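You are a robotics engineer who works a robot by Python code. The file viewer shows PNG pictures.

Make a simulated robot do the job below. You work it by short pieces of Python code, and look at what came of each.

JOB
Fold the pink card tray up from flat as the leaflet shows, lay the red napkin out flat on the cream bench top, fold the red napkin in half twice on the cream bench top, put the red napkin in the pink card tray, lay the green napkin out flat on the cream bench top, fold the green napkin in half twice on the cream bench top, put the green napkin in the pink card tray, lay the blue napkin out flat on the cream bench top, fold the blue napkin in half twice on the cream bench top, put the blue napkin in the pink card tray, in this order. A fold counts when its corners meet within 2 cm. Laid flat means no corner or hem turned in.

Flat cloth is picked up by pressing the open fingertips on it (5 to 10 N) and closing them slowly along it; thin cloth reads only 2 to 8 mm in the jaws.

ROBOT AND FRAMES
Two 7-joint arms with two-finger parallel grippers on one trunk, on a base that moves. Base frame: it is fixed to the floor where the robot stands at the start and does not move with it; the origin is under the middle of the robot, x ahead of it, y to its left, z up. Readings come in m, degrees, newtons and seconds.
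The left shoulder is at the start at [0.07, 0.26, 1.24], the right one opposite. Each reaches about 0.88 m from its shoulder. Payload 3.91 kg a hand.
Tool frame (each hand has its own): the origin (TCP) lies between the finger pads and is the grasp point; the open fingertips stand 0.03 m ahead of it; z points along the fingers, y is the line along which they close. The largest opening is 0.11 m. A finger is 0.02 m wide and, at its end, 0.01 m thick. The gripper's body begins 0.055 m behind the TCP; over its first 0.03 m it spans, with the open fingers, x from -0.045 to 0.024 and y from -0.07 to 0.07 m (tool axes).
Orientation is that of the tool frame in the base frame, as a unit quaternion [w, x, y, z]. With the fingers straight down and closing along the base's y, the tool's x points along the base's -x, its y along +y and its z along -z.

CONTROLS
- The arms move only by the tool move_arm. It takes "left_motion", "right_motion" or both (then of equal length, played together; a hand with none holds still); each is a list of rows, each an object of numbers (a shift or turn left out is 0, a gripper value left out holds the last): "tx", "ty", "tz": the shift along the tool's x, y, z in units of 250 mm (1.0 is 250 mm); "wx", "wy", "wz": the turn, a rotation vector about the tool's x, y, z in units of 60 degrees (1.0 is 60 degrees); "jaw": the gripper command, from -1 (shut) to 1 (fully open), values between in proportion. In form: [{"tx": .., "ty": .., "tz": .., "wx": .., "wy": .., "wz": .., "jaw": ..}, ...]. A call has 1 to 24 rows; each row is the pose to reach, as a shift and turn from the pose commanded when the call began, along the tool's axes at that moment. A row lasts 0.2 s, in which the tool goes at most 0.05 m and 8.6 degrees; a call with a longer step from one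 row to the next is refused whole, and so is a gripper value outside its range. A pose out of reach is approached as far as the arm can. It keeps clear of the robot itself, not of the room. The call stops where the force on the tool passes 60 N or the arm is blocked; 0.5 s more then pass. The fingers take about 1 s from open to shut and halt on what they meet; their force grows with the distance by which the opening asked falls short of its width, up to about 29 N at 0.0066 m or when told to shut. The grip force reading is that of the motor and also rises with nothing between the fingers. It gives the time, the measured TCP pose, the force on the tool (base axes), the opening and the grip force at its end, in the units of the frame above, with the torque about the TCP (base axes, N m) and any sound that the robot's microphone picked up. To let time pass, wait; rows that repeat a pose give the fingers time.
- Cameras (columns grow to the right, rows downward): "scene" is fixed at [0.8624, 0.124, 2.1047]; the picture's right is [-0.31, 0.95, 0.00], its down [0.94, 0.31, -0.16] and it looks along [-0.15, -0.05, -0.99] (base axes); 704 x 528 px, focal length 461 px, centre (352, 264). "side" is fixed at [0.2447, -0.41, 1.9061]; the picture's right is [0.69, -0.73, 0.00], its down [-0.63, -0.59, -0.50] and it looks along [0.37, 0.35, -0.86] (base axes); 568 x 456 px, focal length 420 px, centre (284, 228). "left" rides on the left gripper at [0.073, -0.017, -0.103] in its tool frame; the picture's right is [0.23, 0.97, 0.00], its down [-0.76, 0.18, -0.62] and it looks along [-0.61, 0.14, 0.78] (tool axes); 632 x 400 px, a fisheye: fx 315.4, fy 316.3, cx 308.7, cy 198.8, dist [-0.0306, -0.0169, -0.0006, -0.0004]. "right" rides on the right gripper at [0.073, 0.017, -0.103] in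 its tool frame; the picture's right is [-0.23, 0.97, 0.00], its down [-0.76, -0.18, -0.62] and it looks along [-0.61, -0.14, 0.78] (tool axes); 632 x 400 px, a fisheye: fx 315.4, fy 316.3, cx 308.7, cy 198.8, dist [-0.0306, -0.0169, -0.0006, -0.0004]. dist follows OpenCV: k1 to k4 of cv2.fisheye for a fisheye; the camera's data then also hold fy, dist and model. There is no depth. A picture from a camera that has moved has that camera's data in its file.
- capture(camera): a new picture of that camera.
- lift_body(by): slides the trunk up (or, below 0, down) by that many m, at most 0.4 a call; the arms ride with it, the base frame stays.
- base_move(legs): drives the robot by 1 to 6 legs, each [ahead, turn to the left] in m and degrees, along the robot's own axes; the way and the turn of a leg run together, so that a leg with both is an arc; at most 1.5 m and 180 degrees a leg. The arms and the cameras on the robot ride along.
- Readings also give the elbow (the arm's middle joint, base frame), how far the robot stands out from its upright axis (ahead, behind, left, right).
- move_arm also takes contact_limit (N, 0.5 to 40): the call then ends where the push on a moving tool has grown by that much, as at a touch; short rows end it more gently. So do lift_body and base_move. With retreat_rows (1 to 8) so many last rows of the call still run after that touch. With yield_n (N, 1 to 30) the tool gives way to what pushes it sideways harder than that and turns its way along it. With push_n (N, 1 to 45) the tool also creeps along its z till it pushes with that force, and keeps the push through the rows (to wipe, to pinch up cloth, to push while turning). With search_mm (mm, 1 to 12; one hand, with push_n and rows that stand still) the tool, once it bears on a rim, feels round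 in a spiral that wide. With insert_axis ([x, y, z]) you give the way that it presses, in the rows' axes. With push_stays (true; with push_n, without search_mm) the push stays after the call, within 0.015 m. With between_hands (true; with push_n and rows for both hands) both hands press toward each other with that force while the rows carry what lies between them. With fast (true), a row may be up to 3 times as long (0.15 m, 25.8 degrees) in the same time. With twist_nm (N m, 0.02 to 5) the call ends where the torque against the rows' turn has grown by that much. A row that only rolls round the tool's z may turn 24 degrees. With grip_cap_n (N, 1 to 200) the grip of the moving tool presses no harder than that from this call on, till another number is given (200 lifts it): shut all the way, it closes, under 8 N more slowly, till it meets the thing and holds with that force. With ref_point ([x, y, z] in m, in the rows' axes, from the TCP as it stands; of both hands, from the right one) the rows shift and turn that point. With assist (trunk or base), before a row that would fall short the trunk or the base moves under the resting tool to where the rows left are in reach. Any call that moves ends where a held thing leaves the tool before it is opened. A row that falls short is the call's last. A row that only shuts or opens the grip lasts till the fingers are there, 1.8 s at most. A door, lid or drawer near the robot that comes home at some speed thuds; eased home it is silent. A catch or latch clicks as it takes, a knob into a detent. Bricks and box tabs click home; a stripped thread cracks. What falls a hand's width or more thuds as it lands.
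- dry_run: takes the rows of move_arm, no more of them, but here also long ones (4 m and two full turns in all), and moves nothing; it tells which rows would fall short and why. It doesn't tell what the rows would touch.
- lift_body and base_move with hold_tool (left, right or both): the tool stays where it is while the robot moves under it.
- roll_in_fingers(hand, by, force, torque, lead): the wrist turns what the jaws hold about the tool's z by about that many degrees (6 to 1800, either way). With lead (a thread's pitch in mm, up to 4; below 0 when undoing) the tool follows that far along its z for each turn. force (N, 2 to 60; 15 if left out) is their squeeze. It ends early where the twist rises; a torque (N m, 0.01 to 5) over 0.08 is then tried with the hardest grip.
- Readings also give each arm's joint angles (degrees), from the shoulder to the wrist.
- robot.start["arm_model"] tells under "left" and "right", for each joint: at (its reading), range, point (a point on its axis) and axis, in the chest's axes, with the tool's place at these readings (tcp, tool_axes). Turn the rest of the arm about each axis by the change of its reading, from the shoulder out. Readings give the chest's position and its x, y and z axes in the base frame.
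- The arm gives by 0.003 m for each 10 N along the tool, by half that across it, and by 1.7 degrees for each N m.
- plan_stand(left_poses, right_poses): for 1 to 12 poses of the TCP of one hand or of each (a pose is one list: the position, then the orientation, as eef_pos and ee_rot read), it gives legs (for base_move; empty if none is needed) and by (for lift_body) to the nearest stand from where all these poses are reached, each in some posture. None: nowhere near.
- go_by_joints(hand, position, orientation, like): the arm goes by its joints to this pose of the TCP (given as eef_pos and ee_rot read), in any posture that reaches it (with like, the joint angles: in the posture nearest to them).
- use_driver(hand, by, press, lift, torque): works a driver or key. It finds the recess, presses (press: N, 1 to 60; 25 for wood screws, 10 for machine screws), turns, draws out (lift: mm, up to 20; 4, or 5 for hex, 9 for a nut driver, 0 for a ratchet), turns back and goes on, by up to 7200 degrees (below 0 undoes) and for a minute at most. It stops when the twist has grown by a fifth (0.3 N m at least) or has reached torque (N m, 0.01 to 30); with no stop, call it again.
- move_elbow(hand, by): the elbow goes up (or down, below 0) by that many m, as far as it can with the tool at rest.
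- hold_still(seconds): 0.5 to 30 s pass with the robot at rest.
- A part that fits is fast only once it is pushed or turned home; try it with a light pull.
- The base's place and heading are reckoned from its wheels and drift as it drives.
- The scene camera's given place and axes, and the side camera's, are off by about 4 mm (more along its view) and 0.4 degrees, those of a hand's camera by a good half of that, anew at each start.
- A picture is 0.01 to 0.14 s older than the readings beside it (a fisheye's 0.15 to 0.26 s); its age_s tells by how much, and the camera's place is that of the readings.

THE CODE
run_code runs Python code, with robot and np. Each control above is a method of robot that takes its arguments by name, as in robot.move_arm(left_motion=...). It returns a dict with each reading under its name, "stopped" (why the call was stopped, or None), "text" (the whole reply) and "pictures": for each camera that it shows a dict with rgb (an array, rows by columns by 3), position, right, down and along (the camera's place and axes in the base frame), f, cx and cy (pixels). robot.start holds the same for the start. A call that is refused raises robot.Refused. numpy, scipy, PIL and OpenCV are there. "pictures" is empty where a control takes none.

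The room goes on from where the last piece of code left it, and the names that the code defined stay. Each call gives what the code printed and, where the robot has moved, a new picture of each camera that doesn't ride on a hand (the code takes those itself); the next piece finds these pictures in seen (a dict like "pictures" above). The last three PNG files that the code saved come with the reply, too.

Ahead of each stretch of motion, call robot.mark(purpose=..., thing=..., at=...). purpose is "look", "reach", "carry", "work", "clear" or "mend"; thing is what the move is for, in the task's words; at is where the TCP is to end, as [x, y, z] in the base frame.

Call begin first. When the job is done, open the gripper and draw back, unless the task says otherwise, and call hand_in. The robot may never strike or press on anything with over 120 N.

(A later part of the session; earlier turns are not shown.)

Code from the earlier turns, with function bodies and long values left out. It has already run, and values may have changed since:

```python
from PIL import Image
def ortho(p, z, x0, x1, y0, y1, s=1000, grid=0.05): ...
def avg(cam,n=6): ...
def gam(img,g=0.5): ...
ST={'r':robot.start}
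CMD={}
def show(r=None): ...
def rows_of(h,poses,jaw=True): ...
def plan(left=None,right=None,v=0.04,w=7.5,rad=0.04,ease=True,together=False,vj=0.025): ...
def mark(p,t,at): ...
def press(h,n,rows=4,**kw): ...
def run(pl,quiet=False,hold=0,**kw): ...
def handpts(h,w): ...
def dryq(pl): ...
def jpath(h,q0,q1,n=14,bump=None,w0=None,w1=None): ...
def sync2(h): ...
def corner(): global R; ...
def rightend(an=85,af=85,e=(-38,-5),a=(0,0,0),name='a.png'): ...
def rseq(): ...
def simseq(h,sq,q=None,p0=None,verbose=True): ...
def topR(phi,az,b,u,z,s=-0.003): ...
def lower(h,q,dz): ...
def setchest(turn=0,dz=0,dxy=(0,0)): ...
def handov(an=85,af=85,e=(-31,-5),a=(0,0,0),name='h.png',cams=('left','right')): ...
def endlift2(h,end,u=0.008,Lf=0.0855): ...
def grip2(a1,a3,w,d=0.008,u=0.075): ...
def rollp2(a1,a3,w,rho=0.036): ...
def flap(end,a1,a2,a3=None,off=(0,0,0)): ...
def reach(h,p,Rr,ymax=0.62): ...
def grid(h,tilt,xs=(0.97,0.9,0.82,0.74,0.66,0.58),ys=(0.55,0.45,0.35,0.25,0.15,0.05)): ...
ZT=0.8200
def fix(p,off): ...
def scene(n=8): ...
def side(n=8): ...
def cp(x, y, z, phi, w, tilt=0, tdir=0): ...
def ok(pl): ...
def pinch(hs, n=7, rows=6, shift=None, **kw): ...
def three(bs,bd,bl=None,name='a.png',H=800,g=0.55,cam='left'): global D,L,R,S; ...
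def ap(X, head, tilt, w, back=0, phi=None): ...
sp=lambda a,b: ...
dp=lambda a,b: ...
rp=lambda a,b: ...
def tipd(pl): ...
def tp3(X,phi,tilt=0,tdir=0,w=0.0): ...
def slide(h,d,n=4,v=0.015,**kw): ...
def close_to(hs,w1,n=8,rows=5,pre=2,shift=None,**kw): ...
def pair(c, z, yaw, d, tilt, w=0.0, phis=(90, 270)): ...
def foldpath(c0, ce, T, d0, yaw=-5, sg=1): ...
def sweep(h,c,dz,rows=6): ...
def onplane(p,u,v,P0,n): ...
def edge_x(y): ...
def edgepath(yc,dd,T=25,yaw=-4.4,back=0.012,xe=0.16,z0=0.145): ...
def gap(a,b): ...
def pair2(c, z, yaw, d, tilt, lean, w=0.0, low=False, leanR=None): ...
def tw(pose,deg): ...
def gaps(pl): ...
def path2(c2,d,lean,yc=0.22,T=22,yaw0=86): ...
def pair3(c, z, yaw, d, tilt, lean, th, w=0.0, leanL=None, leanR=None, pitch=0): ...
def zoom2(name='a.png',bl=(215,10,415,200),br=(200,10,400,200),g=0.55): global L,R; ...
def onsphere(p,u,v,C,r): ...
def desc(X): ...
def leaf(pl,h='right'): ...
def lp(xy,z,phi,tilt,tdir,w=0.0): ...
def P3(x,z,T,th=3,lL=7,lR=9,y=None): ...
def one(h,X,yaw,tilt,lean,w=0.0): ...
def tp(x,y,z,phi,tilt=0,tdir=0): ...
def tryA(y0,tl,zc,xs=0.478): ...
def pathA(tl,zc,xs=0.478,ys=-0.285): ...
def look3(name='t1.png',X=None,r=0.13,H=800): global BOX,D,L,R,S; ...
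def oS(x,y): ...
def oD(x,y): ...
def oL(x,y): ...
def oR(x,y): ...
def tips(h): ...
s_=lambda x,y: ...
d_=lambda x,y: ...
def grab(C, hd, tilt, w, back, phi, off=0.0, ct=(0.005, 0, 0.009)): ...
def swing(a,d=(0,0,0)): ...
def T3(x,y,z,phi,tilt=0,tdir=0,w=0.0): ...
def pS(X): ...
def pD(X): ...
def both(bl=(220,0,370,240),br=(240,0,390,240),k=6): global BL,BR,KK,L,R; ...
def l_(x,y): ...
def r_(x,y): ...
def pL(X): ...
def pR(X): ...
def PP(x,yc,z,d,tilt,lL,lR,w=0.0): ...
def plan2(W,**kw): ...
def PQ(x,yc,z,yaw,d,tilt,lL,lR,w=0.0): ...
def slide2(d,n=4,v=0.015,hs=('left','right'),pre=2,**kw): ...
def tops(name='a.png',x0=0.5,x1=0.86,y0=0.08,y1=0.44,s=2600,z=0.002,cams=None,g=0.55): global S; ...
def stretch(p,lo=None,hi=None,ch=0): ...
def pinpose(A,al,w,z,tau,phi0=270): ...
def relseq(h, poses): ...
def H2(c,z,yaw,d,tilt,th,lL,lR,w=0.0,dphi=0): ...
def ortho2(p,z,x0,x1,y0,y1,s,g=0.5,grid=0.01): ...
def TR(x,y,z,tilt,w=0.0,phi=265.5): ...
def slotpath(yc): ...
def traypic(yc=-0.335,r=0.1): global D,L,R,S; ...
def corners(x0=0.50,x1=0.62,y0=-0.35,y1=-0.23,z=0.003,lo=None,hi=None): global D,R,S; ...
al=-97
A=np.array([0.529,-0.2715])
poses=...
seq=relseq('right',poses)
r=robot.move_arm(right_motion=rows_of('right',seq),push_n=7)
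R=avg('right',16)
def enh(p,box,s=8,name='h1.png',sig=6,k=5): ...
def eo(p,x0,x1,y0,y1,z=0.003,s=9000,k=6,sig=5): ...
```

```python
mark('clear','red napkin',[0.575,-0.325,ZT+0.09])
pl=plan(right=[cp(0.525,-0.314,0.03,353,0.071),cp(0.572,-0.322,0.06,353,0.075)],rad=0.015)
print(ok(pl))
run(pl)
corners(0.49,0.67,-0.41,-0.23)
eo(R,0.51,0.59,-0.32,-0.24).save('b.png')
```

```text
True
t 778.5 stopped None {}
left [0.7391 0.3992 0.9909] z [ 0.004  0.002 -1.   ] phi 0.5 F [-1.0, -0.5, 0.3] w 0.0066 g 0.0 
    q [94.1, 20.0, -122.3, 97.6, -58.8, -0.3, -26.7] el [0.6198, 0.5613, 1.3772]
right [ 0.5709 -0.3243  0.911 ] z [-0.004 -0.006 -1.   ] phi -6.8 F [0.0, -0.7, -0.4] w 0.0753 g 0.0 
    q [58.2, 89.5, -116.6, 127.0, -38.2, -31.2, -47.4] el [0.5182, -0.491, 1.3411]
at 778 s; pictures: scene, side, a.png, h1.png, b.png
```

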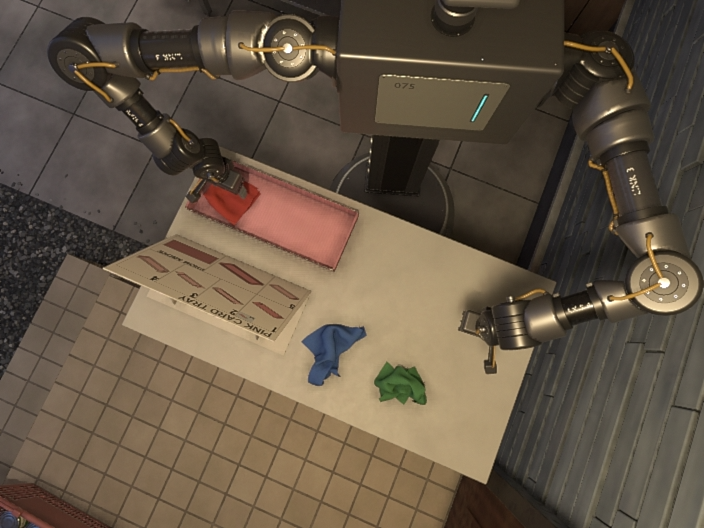

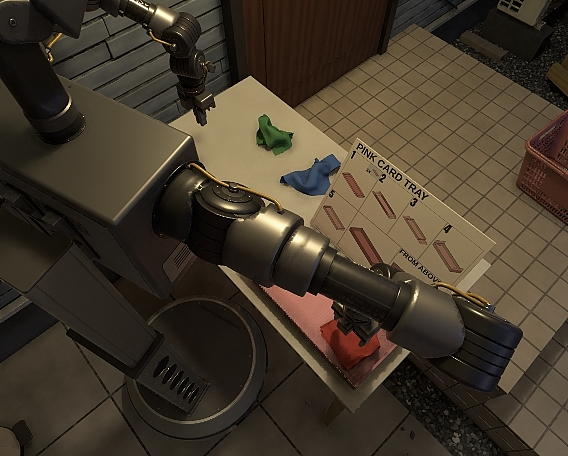

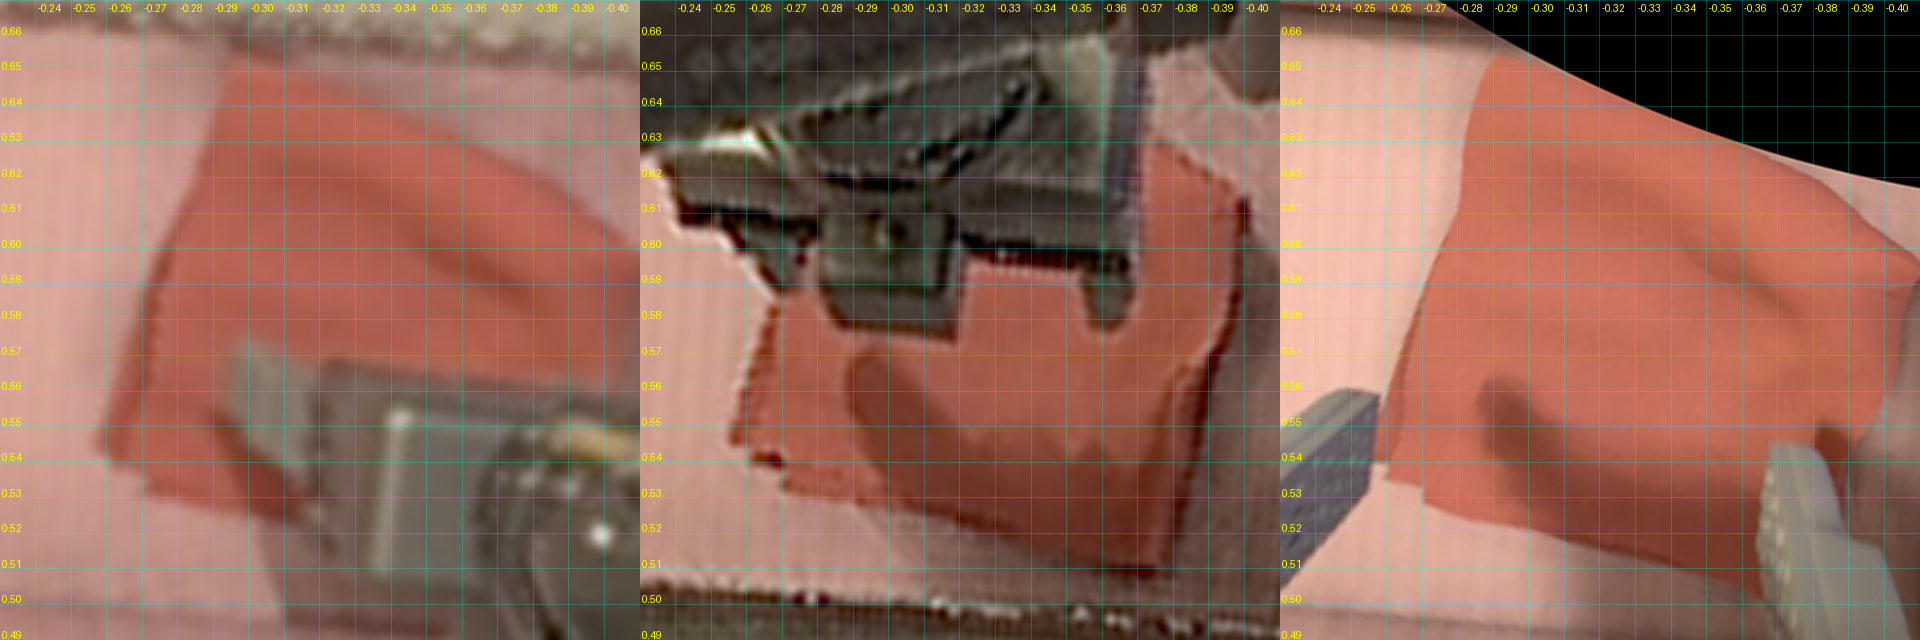

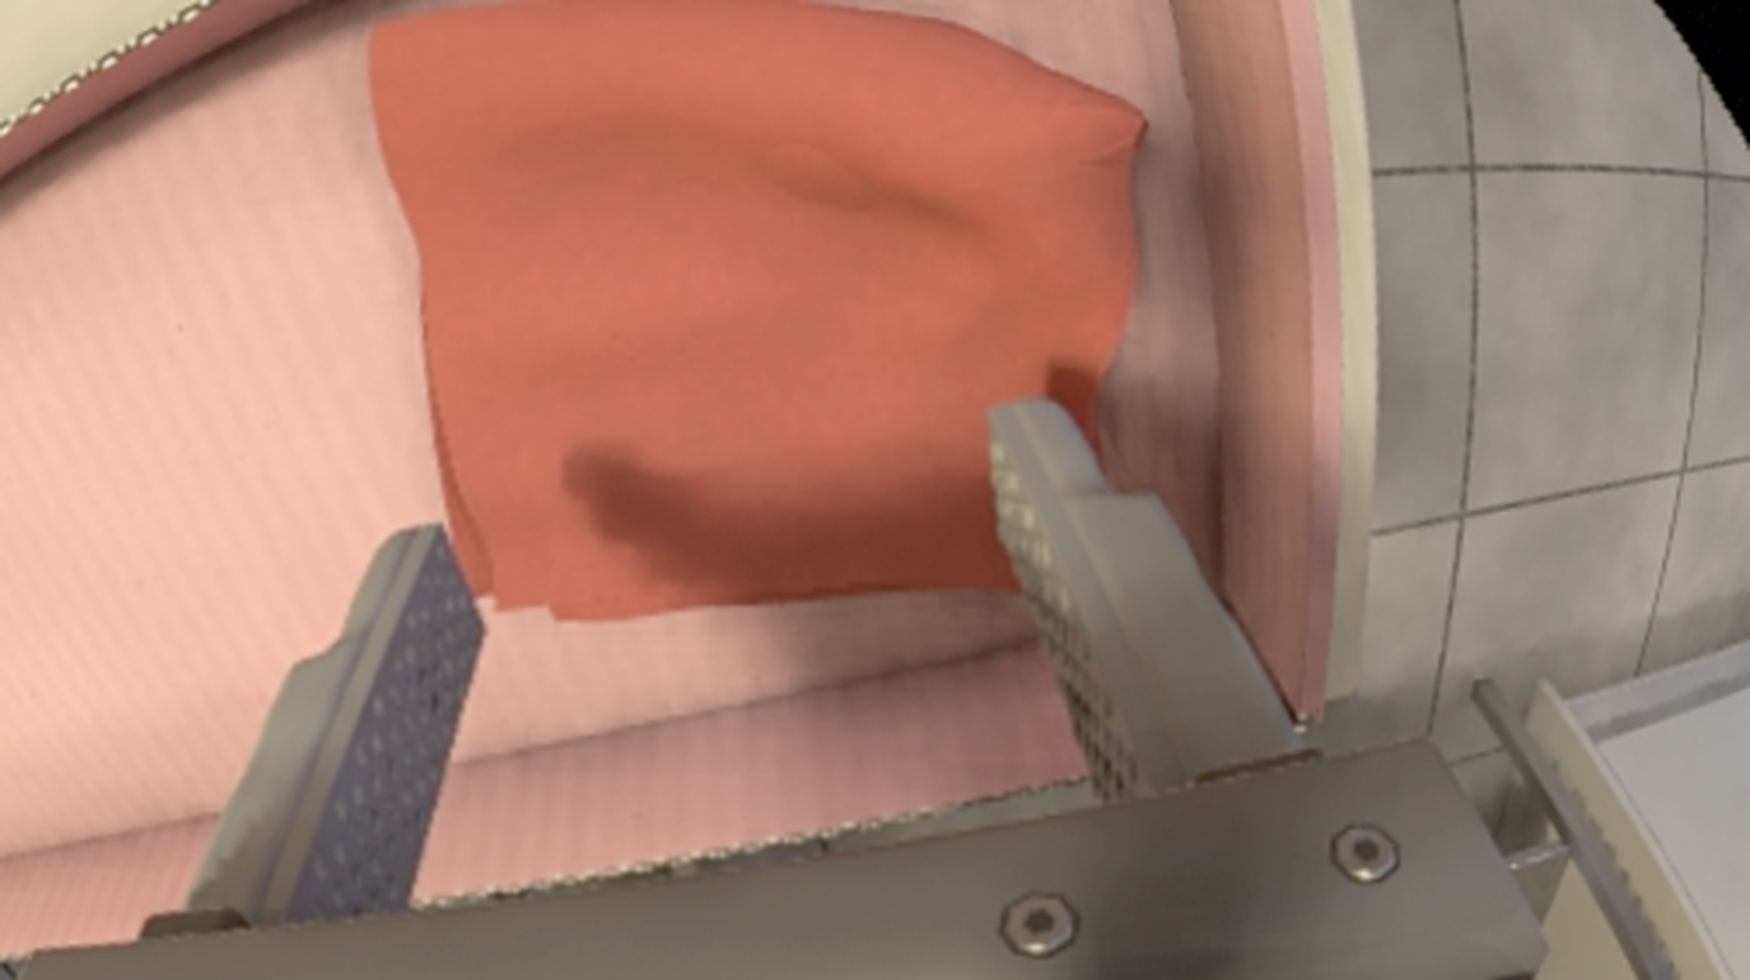

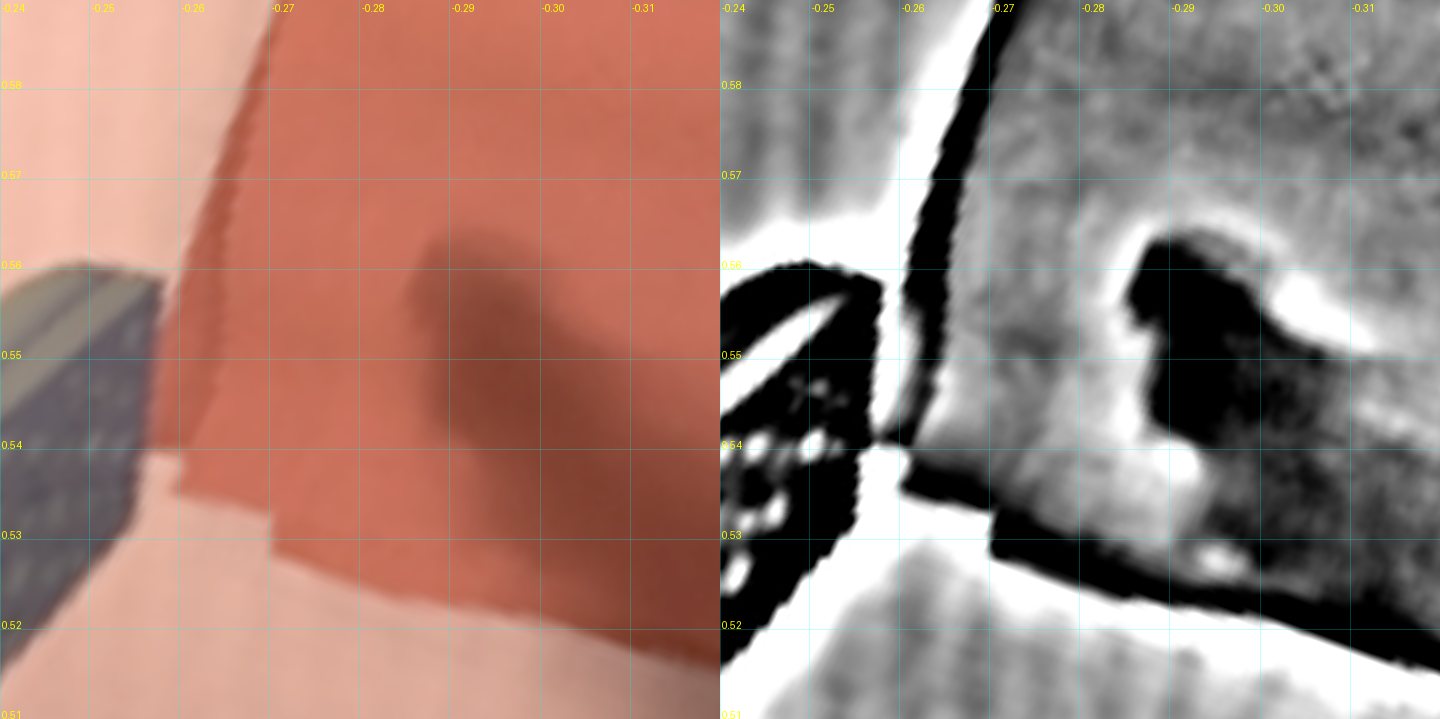

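```python
def twoc(PF,PN,z,tau=0.0,side=1):
    # pose from the inner corners (tool +x end) of the two fingertips; tau>0 raises N
    PF=np.array(PF);PN=np.array(PN);d=PN-PF;g=np.linalg.norm(d);u_=d/g;al_=np.degrees(np.arctan2(u_[1],u_[0]))
    c_=(PF+PN)/2-side*0.01*np.array([u_[1],-u_[0]])
    return cp(c_[0],c_[1],z,270+al_,g-0.005,tau,al_)
PF=np.array([0.535,-0.2745]);PN=np.array([0.556,-0.2625])
q=twoc(PF,PN,0.009)
mark('mend','red napkin',[float(x) for x in q[0]])
pl=plan(right=[cp(0.545,-0.27,0.04,305,0.022),q],rad=0.02)
print(ok(pl),q[2])
run(pl)
corners(0.50,0.60,-0.32,-0.23)
eo(R,0.51,0.59,-0.31,-0.23).save('b.png')
```

```text
True 0.01918677324489567
t 781.0 stopped None {}
left [0.739  0.3993 0.9909] z [ 0.004  0.002 -1.   ] phi 0.5 F [0.3, 0.4, 0.7] w 0.0066 g 0.1 
    q [94.1, 20.0, -122.3, 97.6, -58.8, -0.3, -26.7] el [0.6198, 0.5613, 1.3772]
right [ 0.54   -0.2626  0.8597] z [-0.006 -0.003 -1.   ] phi -60.4 F [0.5, 0.7, -0.8] w 0.0229 g 0.1 
    q [46.9, 75.6, -118.0, 126.6, -28.0, -43.5, 11.1] el [0.5707, -0.4616, 1.2759]
at 781 s; pictures: scene, side, a.png, h1.png, b.png
```

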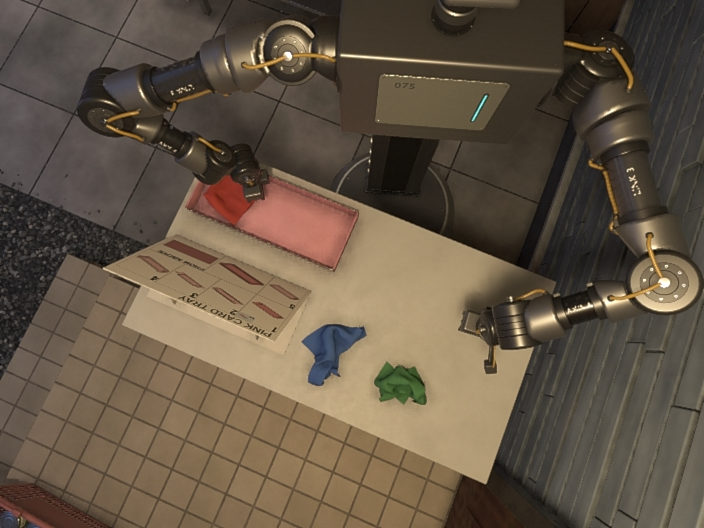

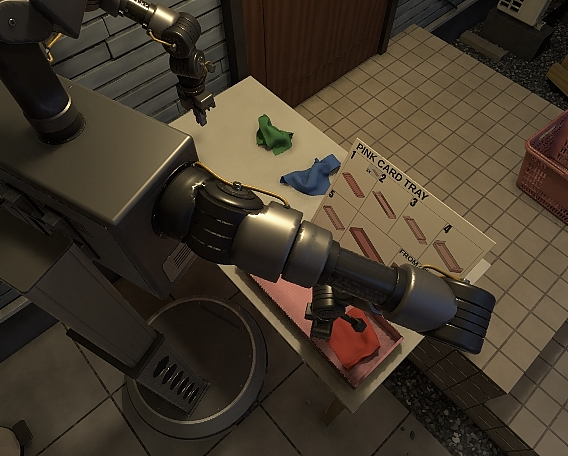

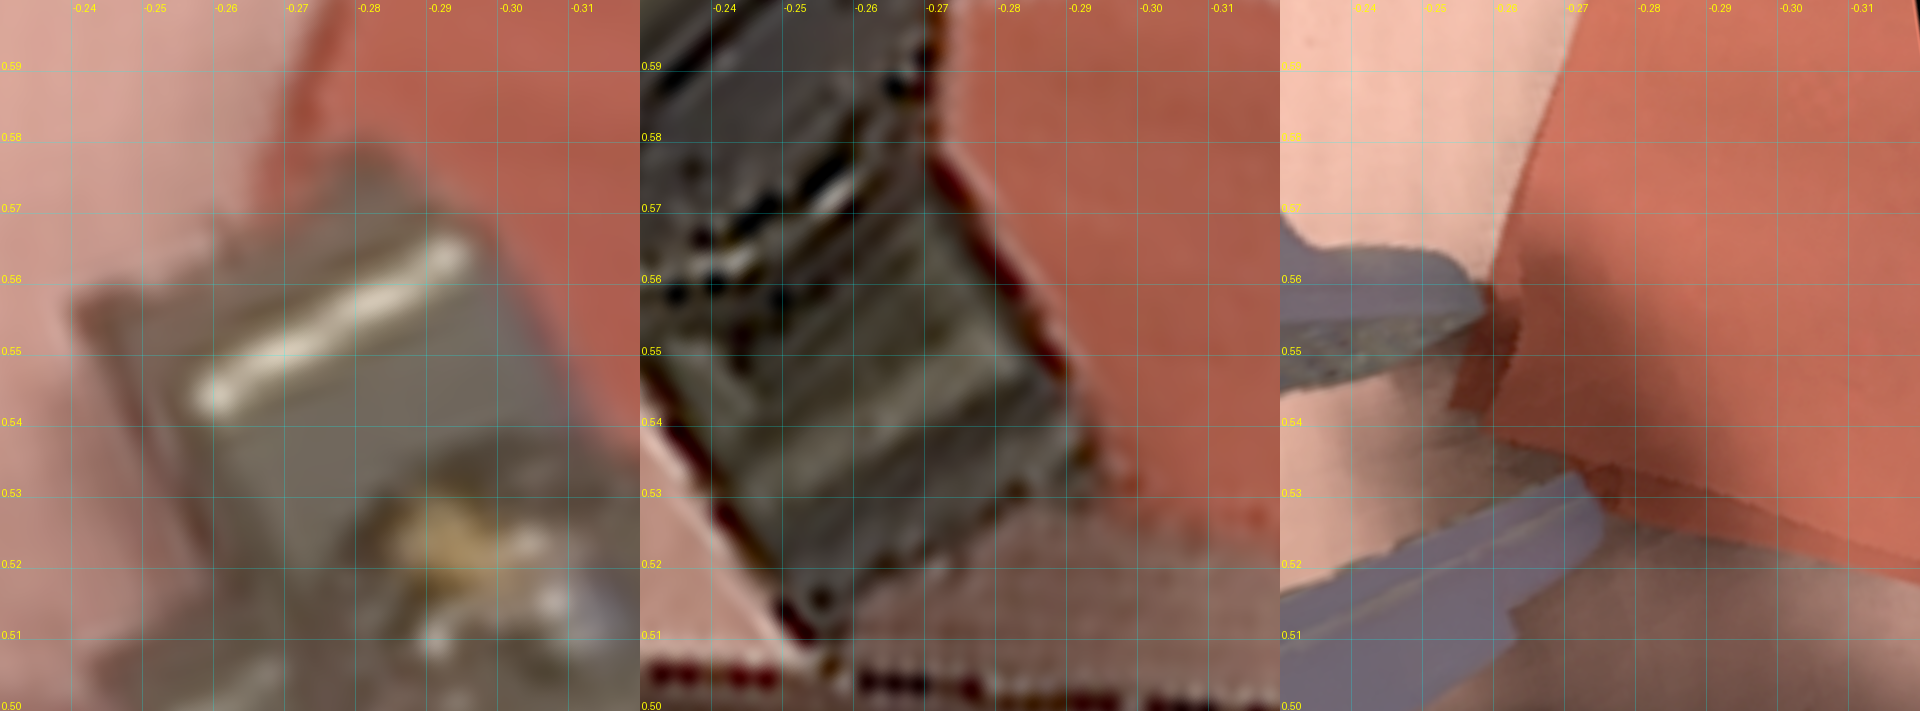

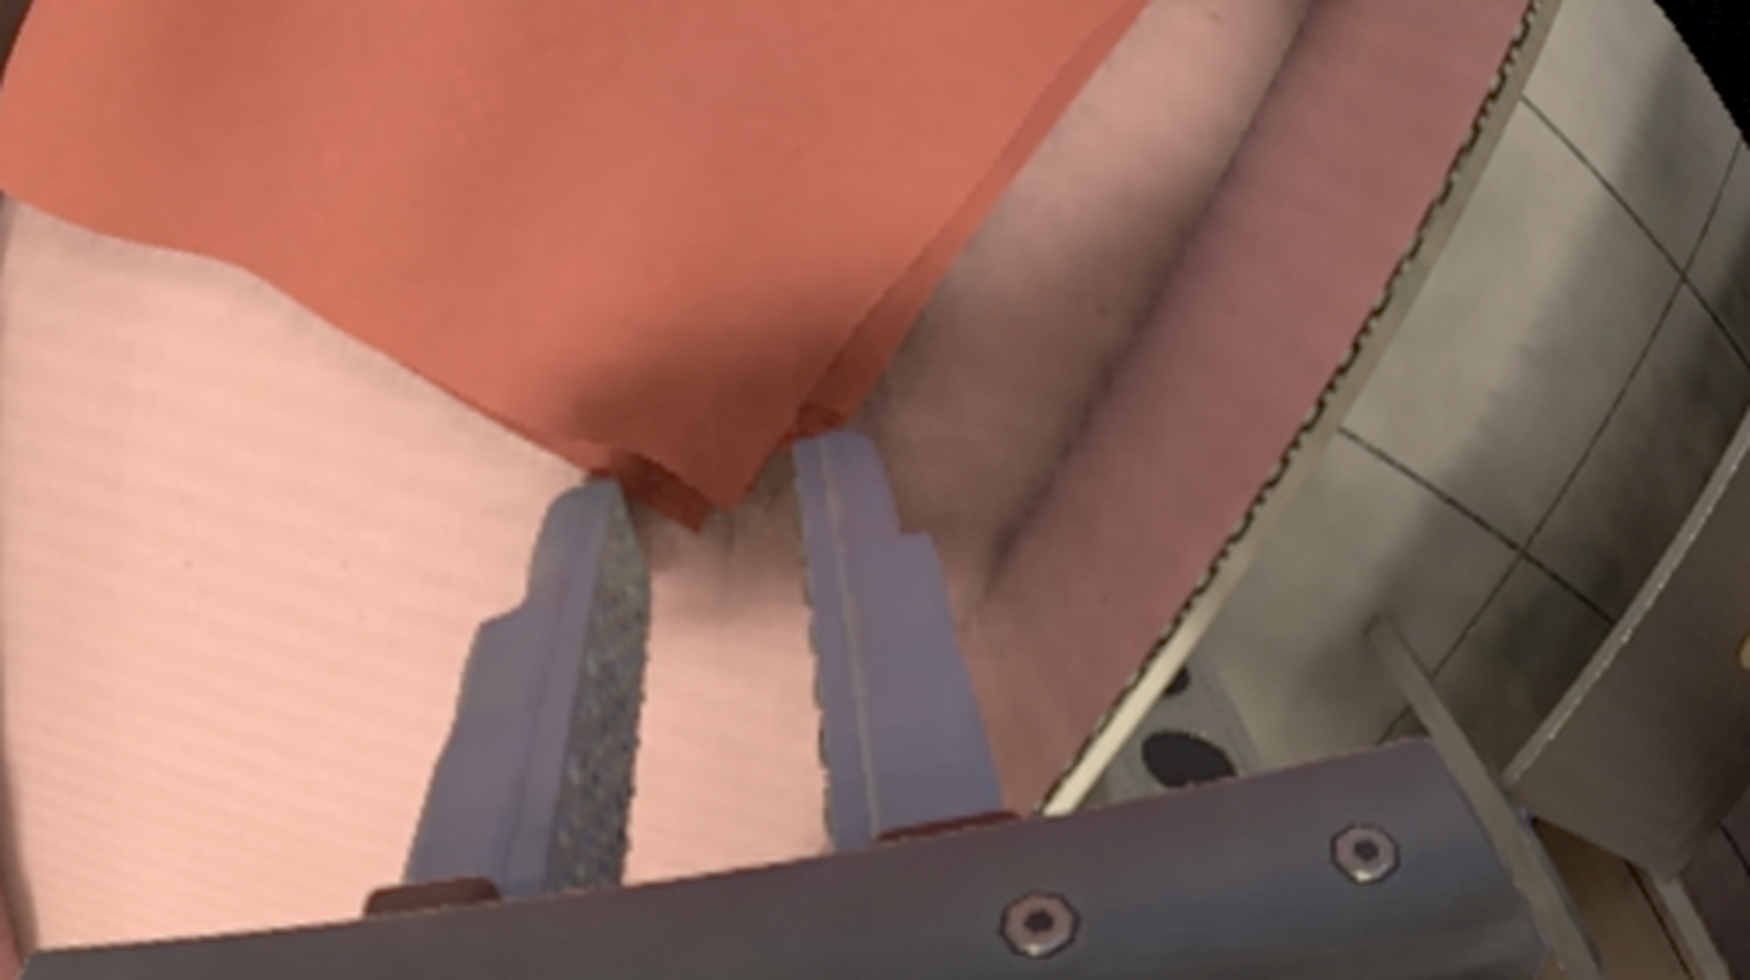

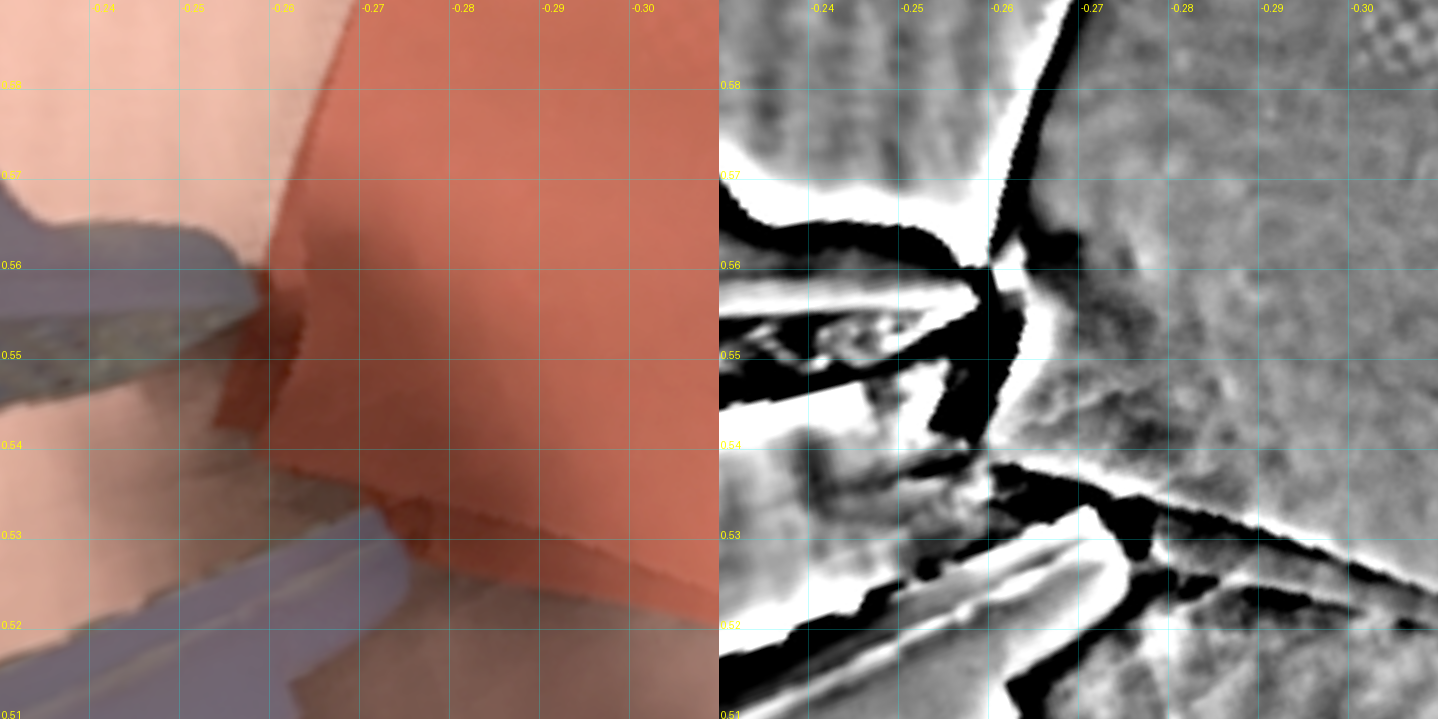

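```python
PF2=PF+0.011*np.array([np.cos(np.radians(55)),np.sin(np.radians(55))])
mark('mend','red napkin',[0.545,-0.255,ZT+0.033])
press('right',6,6)
print(ST['r']['right_wrist_torque'],tips('right'));show()
R=avg('right',8);eo(R,0.51,0.59,-0.31,-0.23).save('b.png')
```

```text
>> stops so far: 2, the hardest at 84 N
[-0.08, -0.04, 0.01] [ 0.5397 -0.2614  0.8231]
t 782.4 stopped None {}
left [0.7389 0.3997 0.9908] z [ 0.004  0.    -1.   ] phi 0.5 F [0.8, -0.3, -0.1] w 0.0066 g 0.0 
    q [94.1, 20.0, -122.3, 97.6, -58.8, -0.3, -26.7] el [0.6198, 0.5613, 1.3772]
right [ 0.5399 -0.2612  0.8531] z [-0.006 -0.006 -1.   ] phi -60.5 F [0.8, -0.3, 7.0] w 0.0191 g 0.0 
    q [46.0, 74.9, -118.0, 125.7, -26.8, -43.5, 10.5] el [0.575, -0.4602, 1.2701]
at 782 s; pictures: scene, side, b.png
```

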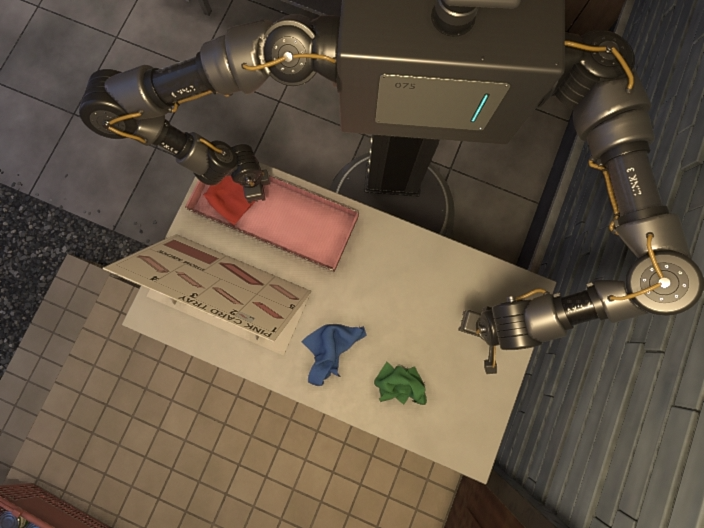

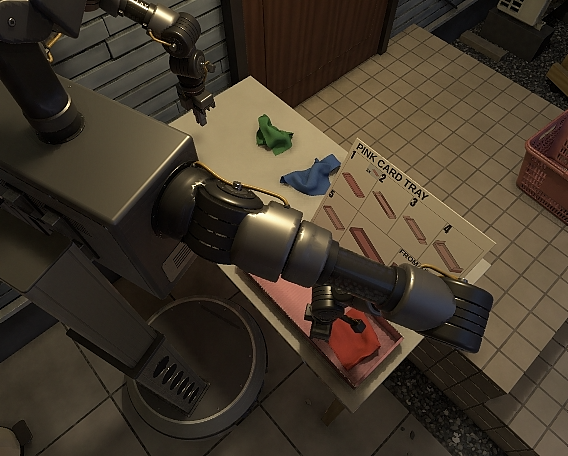

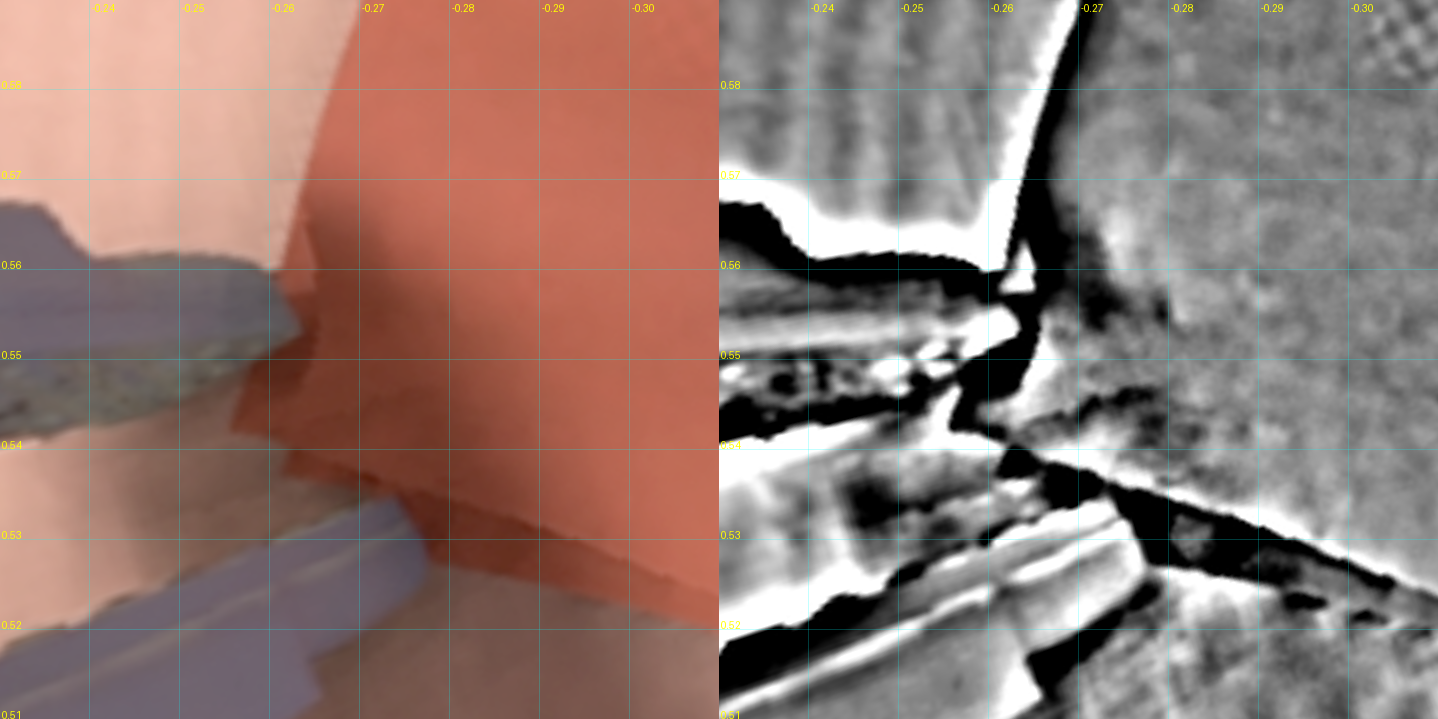

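```python
poses=[twoc(PF,PN,0.002)]+[twoc(PF+(PF2-PF)*k/3,PN,0.002) for k in (1,2,3,3)]
print([round(p[2],4) for p in poses])
seq=relseq('right',poses)
r=robot.move_arm(right_motion=rows_of('right',seq),push_n=6);ST['r']=r;CMD['right'][2]=poses[-1][2];sync2('right')
show();print(r['right_wrist_torque'],tips('right'))
R=avg('right',8);eo(R,0.51,0.59,-0.31,-0.23).save('b.png')
```

```text
[np.float64(0.0192), np.float64(0.0159), np.float64(0.0128), np.float64(0.01), np.float64(0.01)]
t 783.6 stopped None {}
left [0.7387 0.3996 0.991 ] z [ 0.004  0.    -1.   ] phi 0.5 F [-0.4, -0.3, -0.8] w 0.0066 g 0.0 
    q [94.1, 20.0, -122.3, 97.6, -58.8, -0.3, -26.7] el [0.6198, 0.5613, 1.3772]
right [ 0.545  -0.2553  0.8529] z [-0.005 -0.006 -1.   ] phi -78.6 F [-1.0, -1.4, 6.4] w 0.0088 g 0.6 
    q [45.7, 74.2, -116.2, 125.6, -29.1, -43.6, 30.4] el [0.5762, -0.4529, 1.2667]
[-0.08, 0.04, 0.02] [ 0.5448 -0.2555  0.8229]
at 784 s; pictures: scene, side, b.png
```

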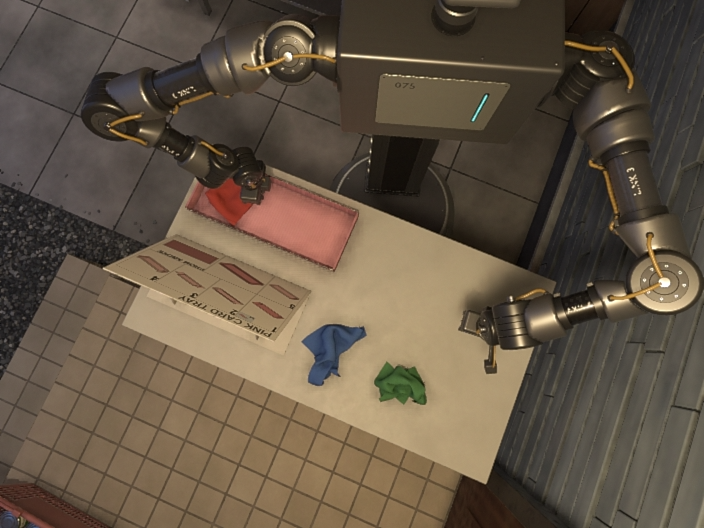

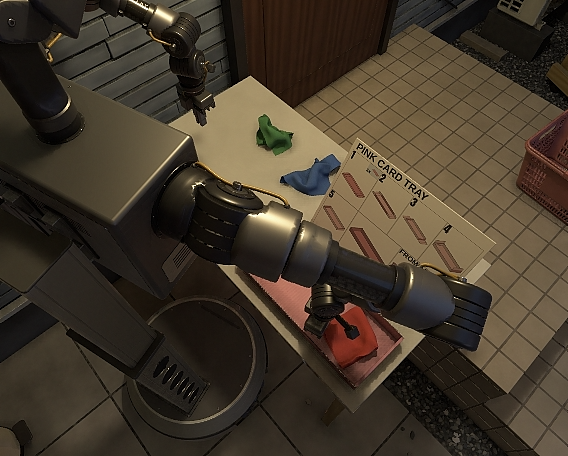

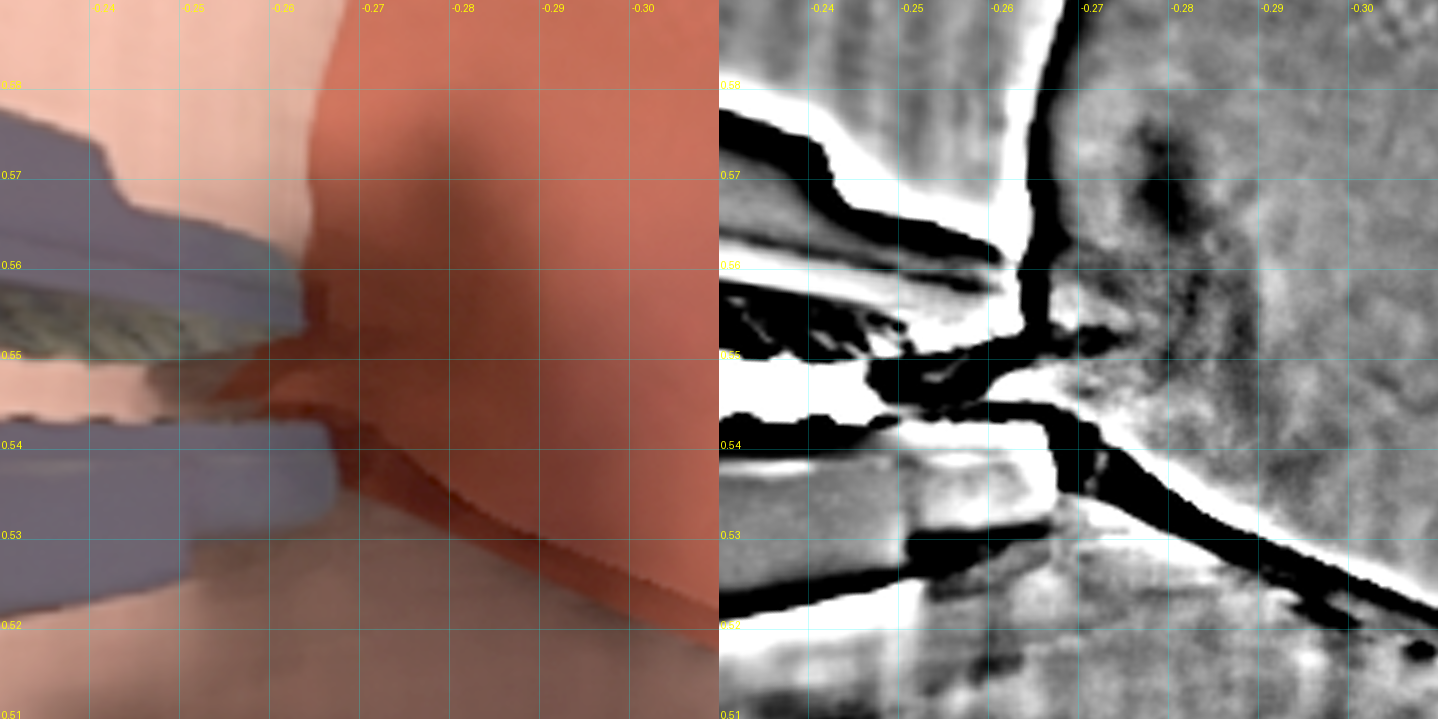

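```python
mark('clear','red napkin',[0.56,-0.22,ZT+0.09])
pl=plan(right=[cp(0.5445,-0.252,0.025,281.5,0.009),cp(0.555,-0.222,0.06,281.5,0.05)],rad=0.012)
print(ok(pl))
run(pl)
corners(0.49,0.67,-0.41,-0.23)
eo(R,0.51,0.59,-0.31,-0.23).save('b.png')
```

```text
True
t 784.8 stopped None {}
left [0.7388 0.3991 0.9912] z [ 0.004  0.002 -1.   ] phi 0.5 F [-0.3, 0.4, 0.6] w 0.0066 g 0.1 
    q [94.1, 20.0, -122.3, 97.6, -58.8, -0.3, -26.7] el [0.6198, 0.5613, 1.3772]
right [ 0.5563 -0.2233  0.9112] z [ 0.004 -0.001 -1.   ] phi -78.6 F [-0.6, 0.0, -0.6] w 0.05 g 0.0 
    q [55.3, 72.3, -113.8, 137.3, -50.6, -46.7, 52.0] el [0.5996, -0.4482, 1.2802]
at 785 s; pictures: scene, side, a.png, h1.png, b.png
```

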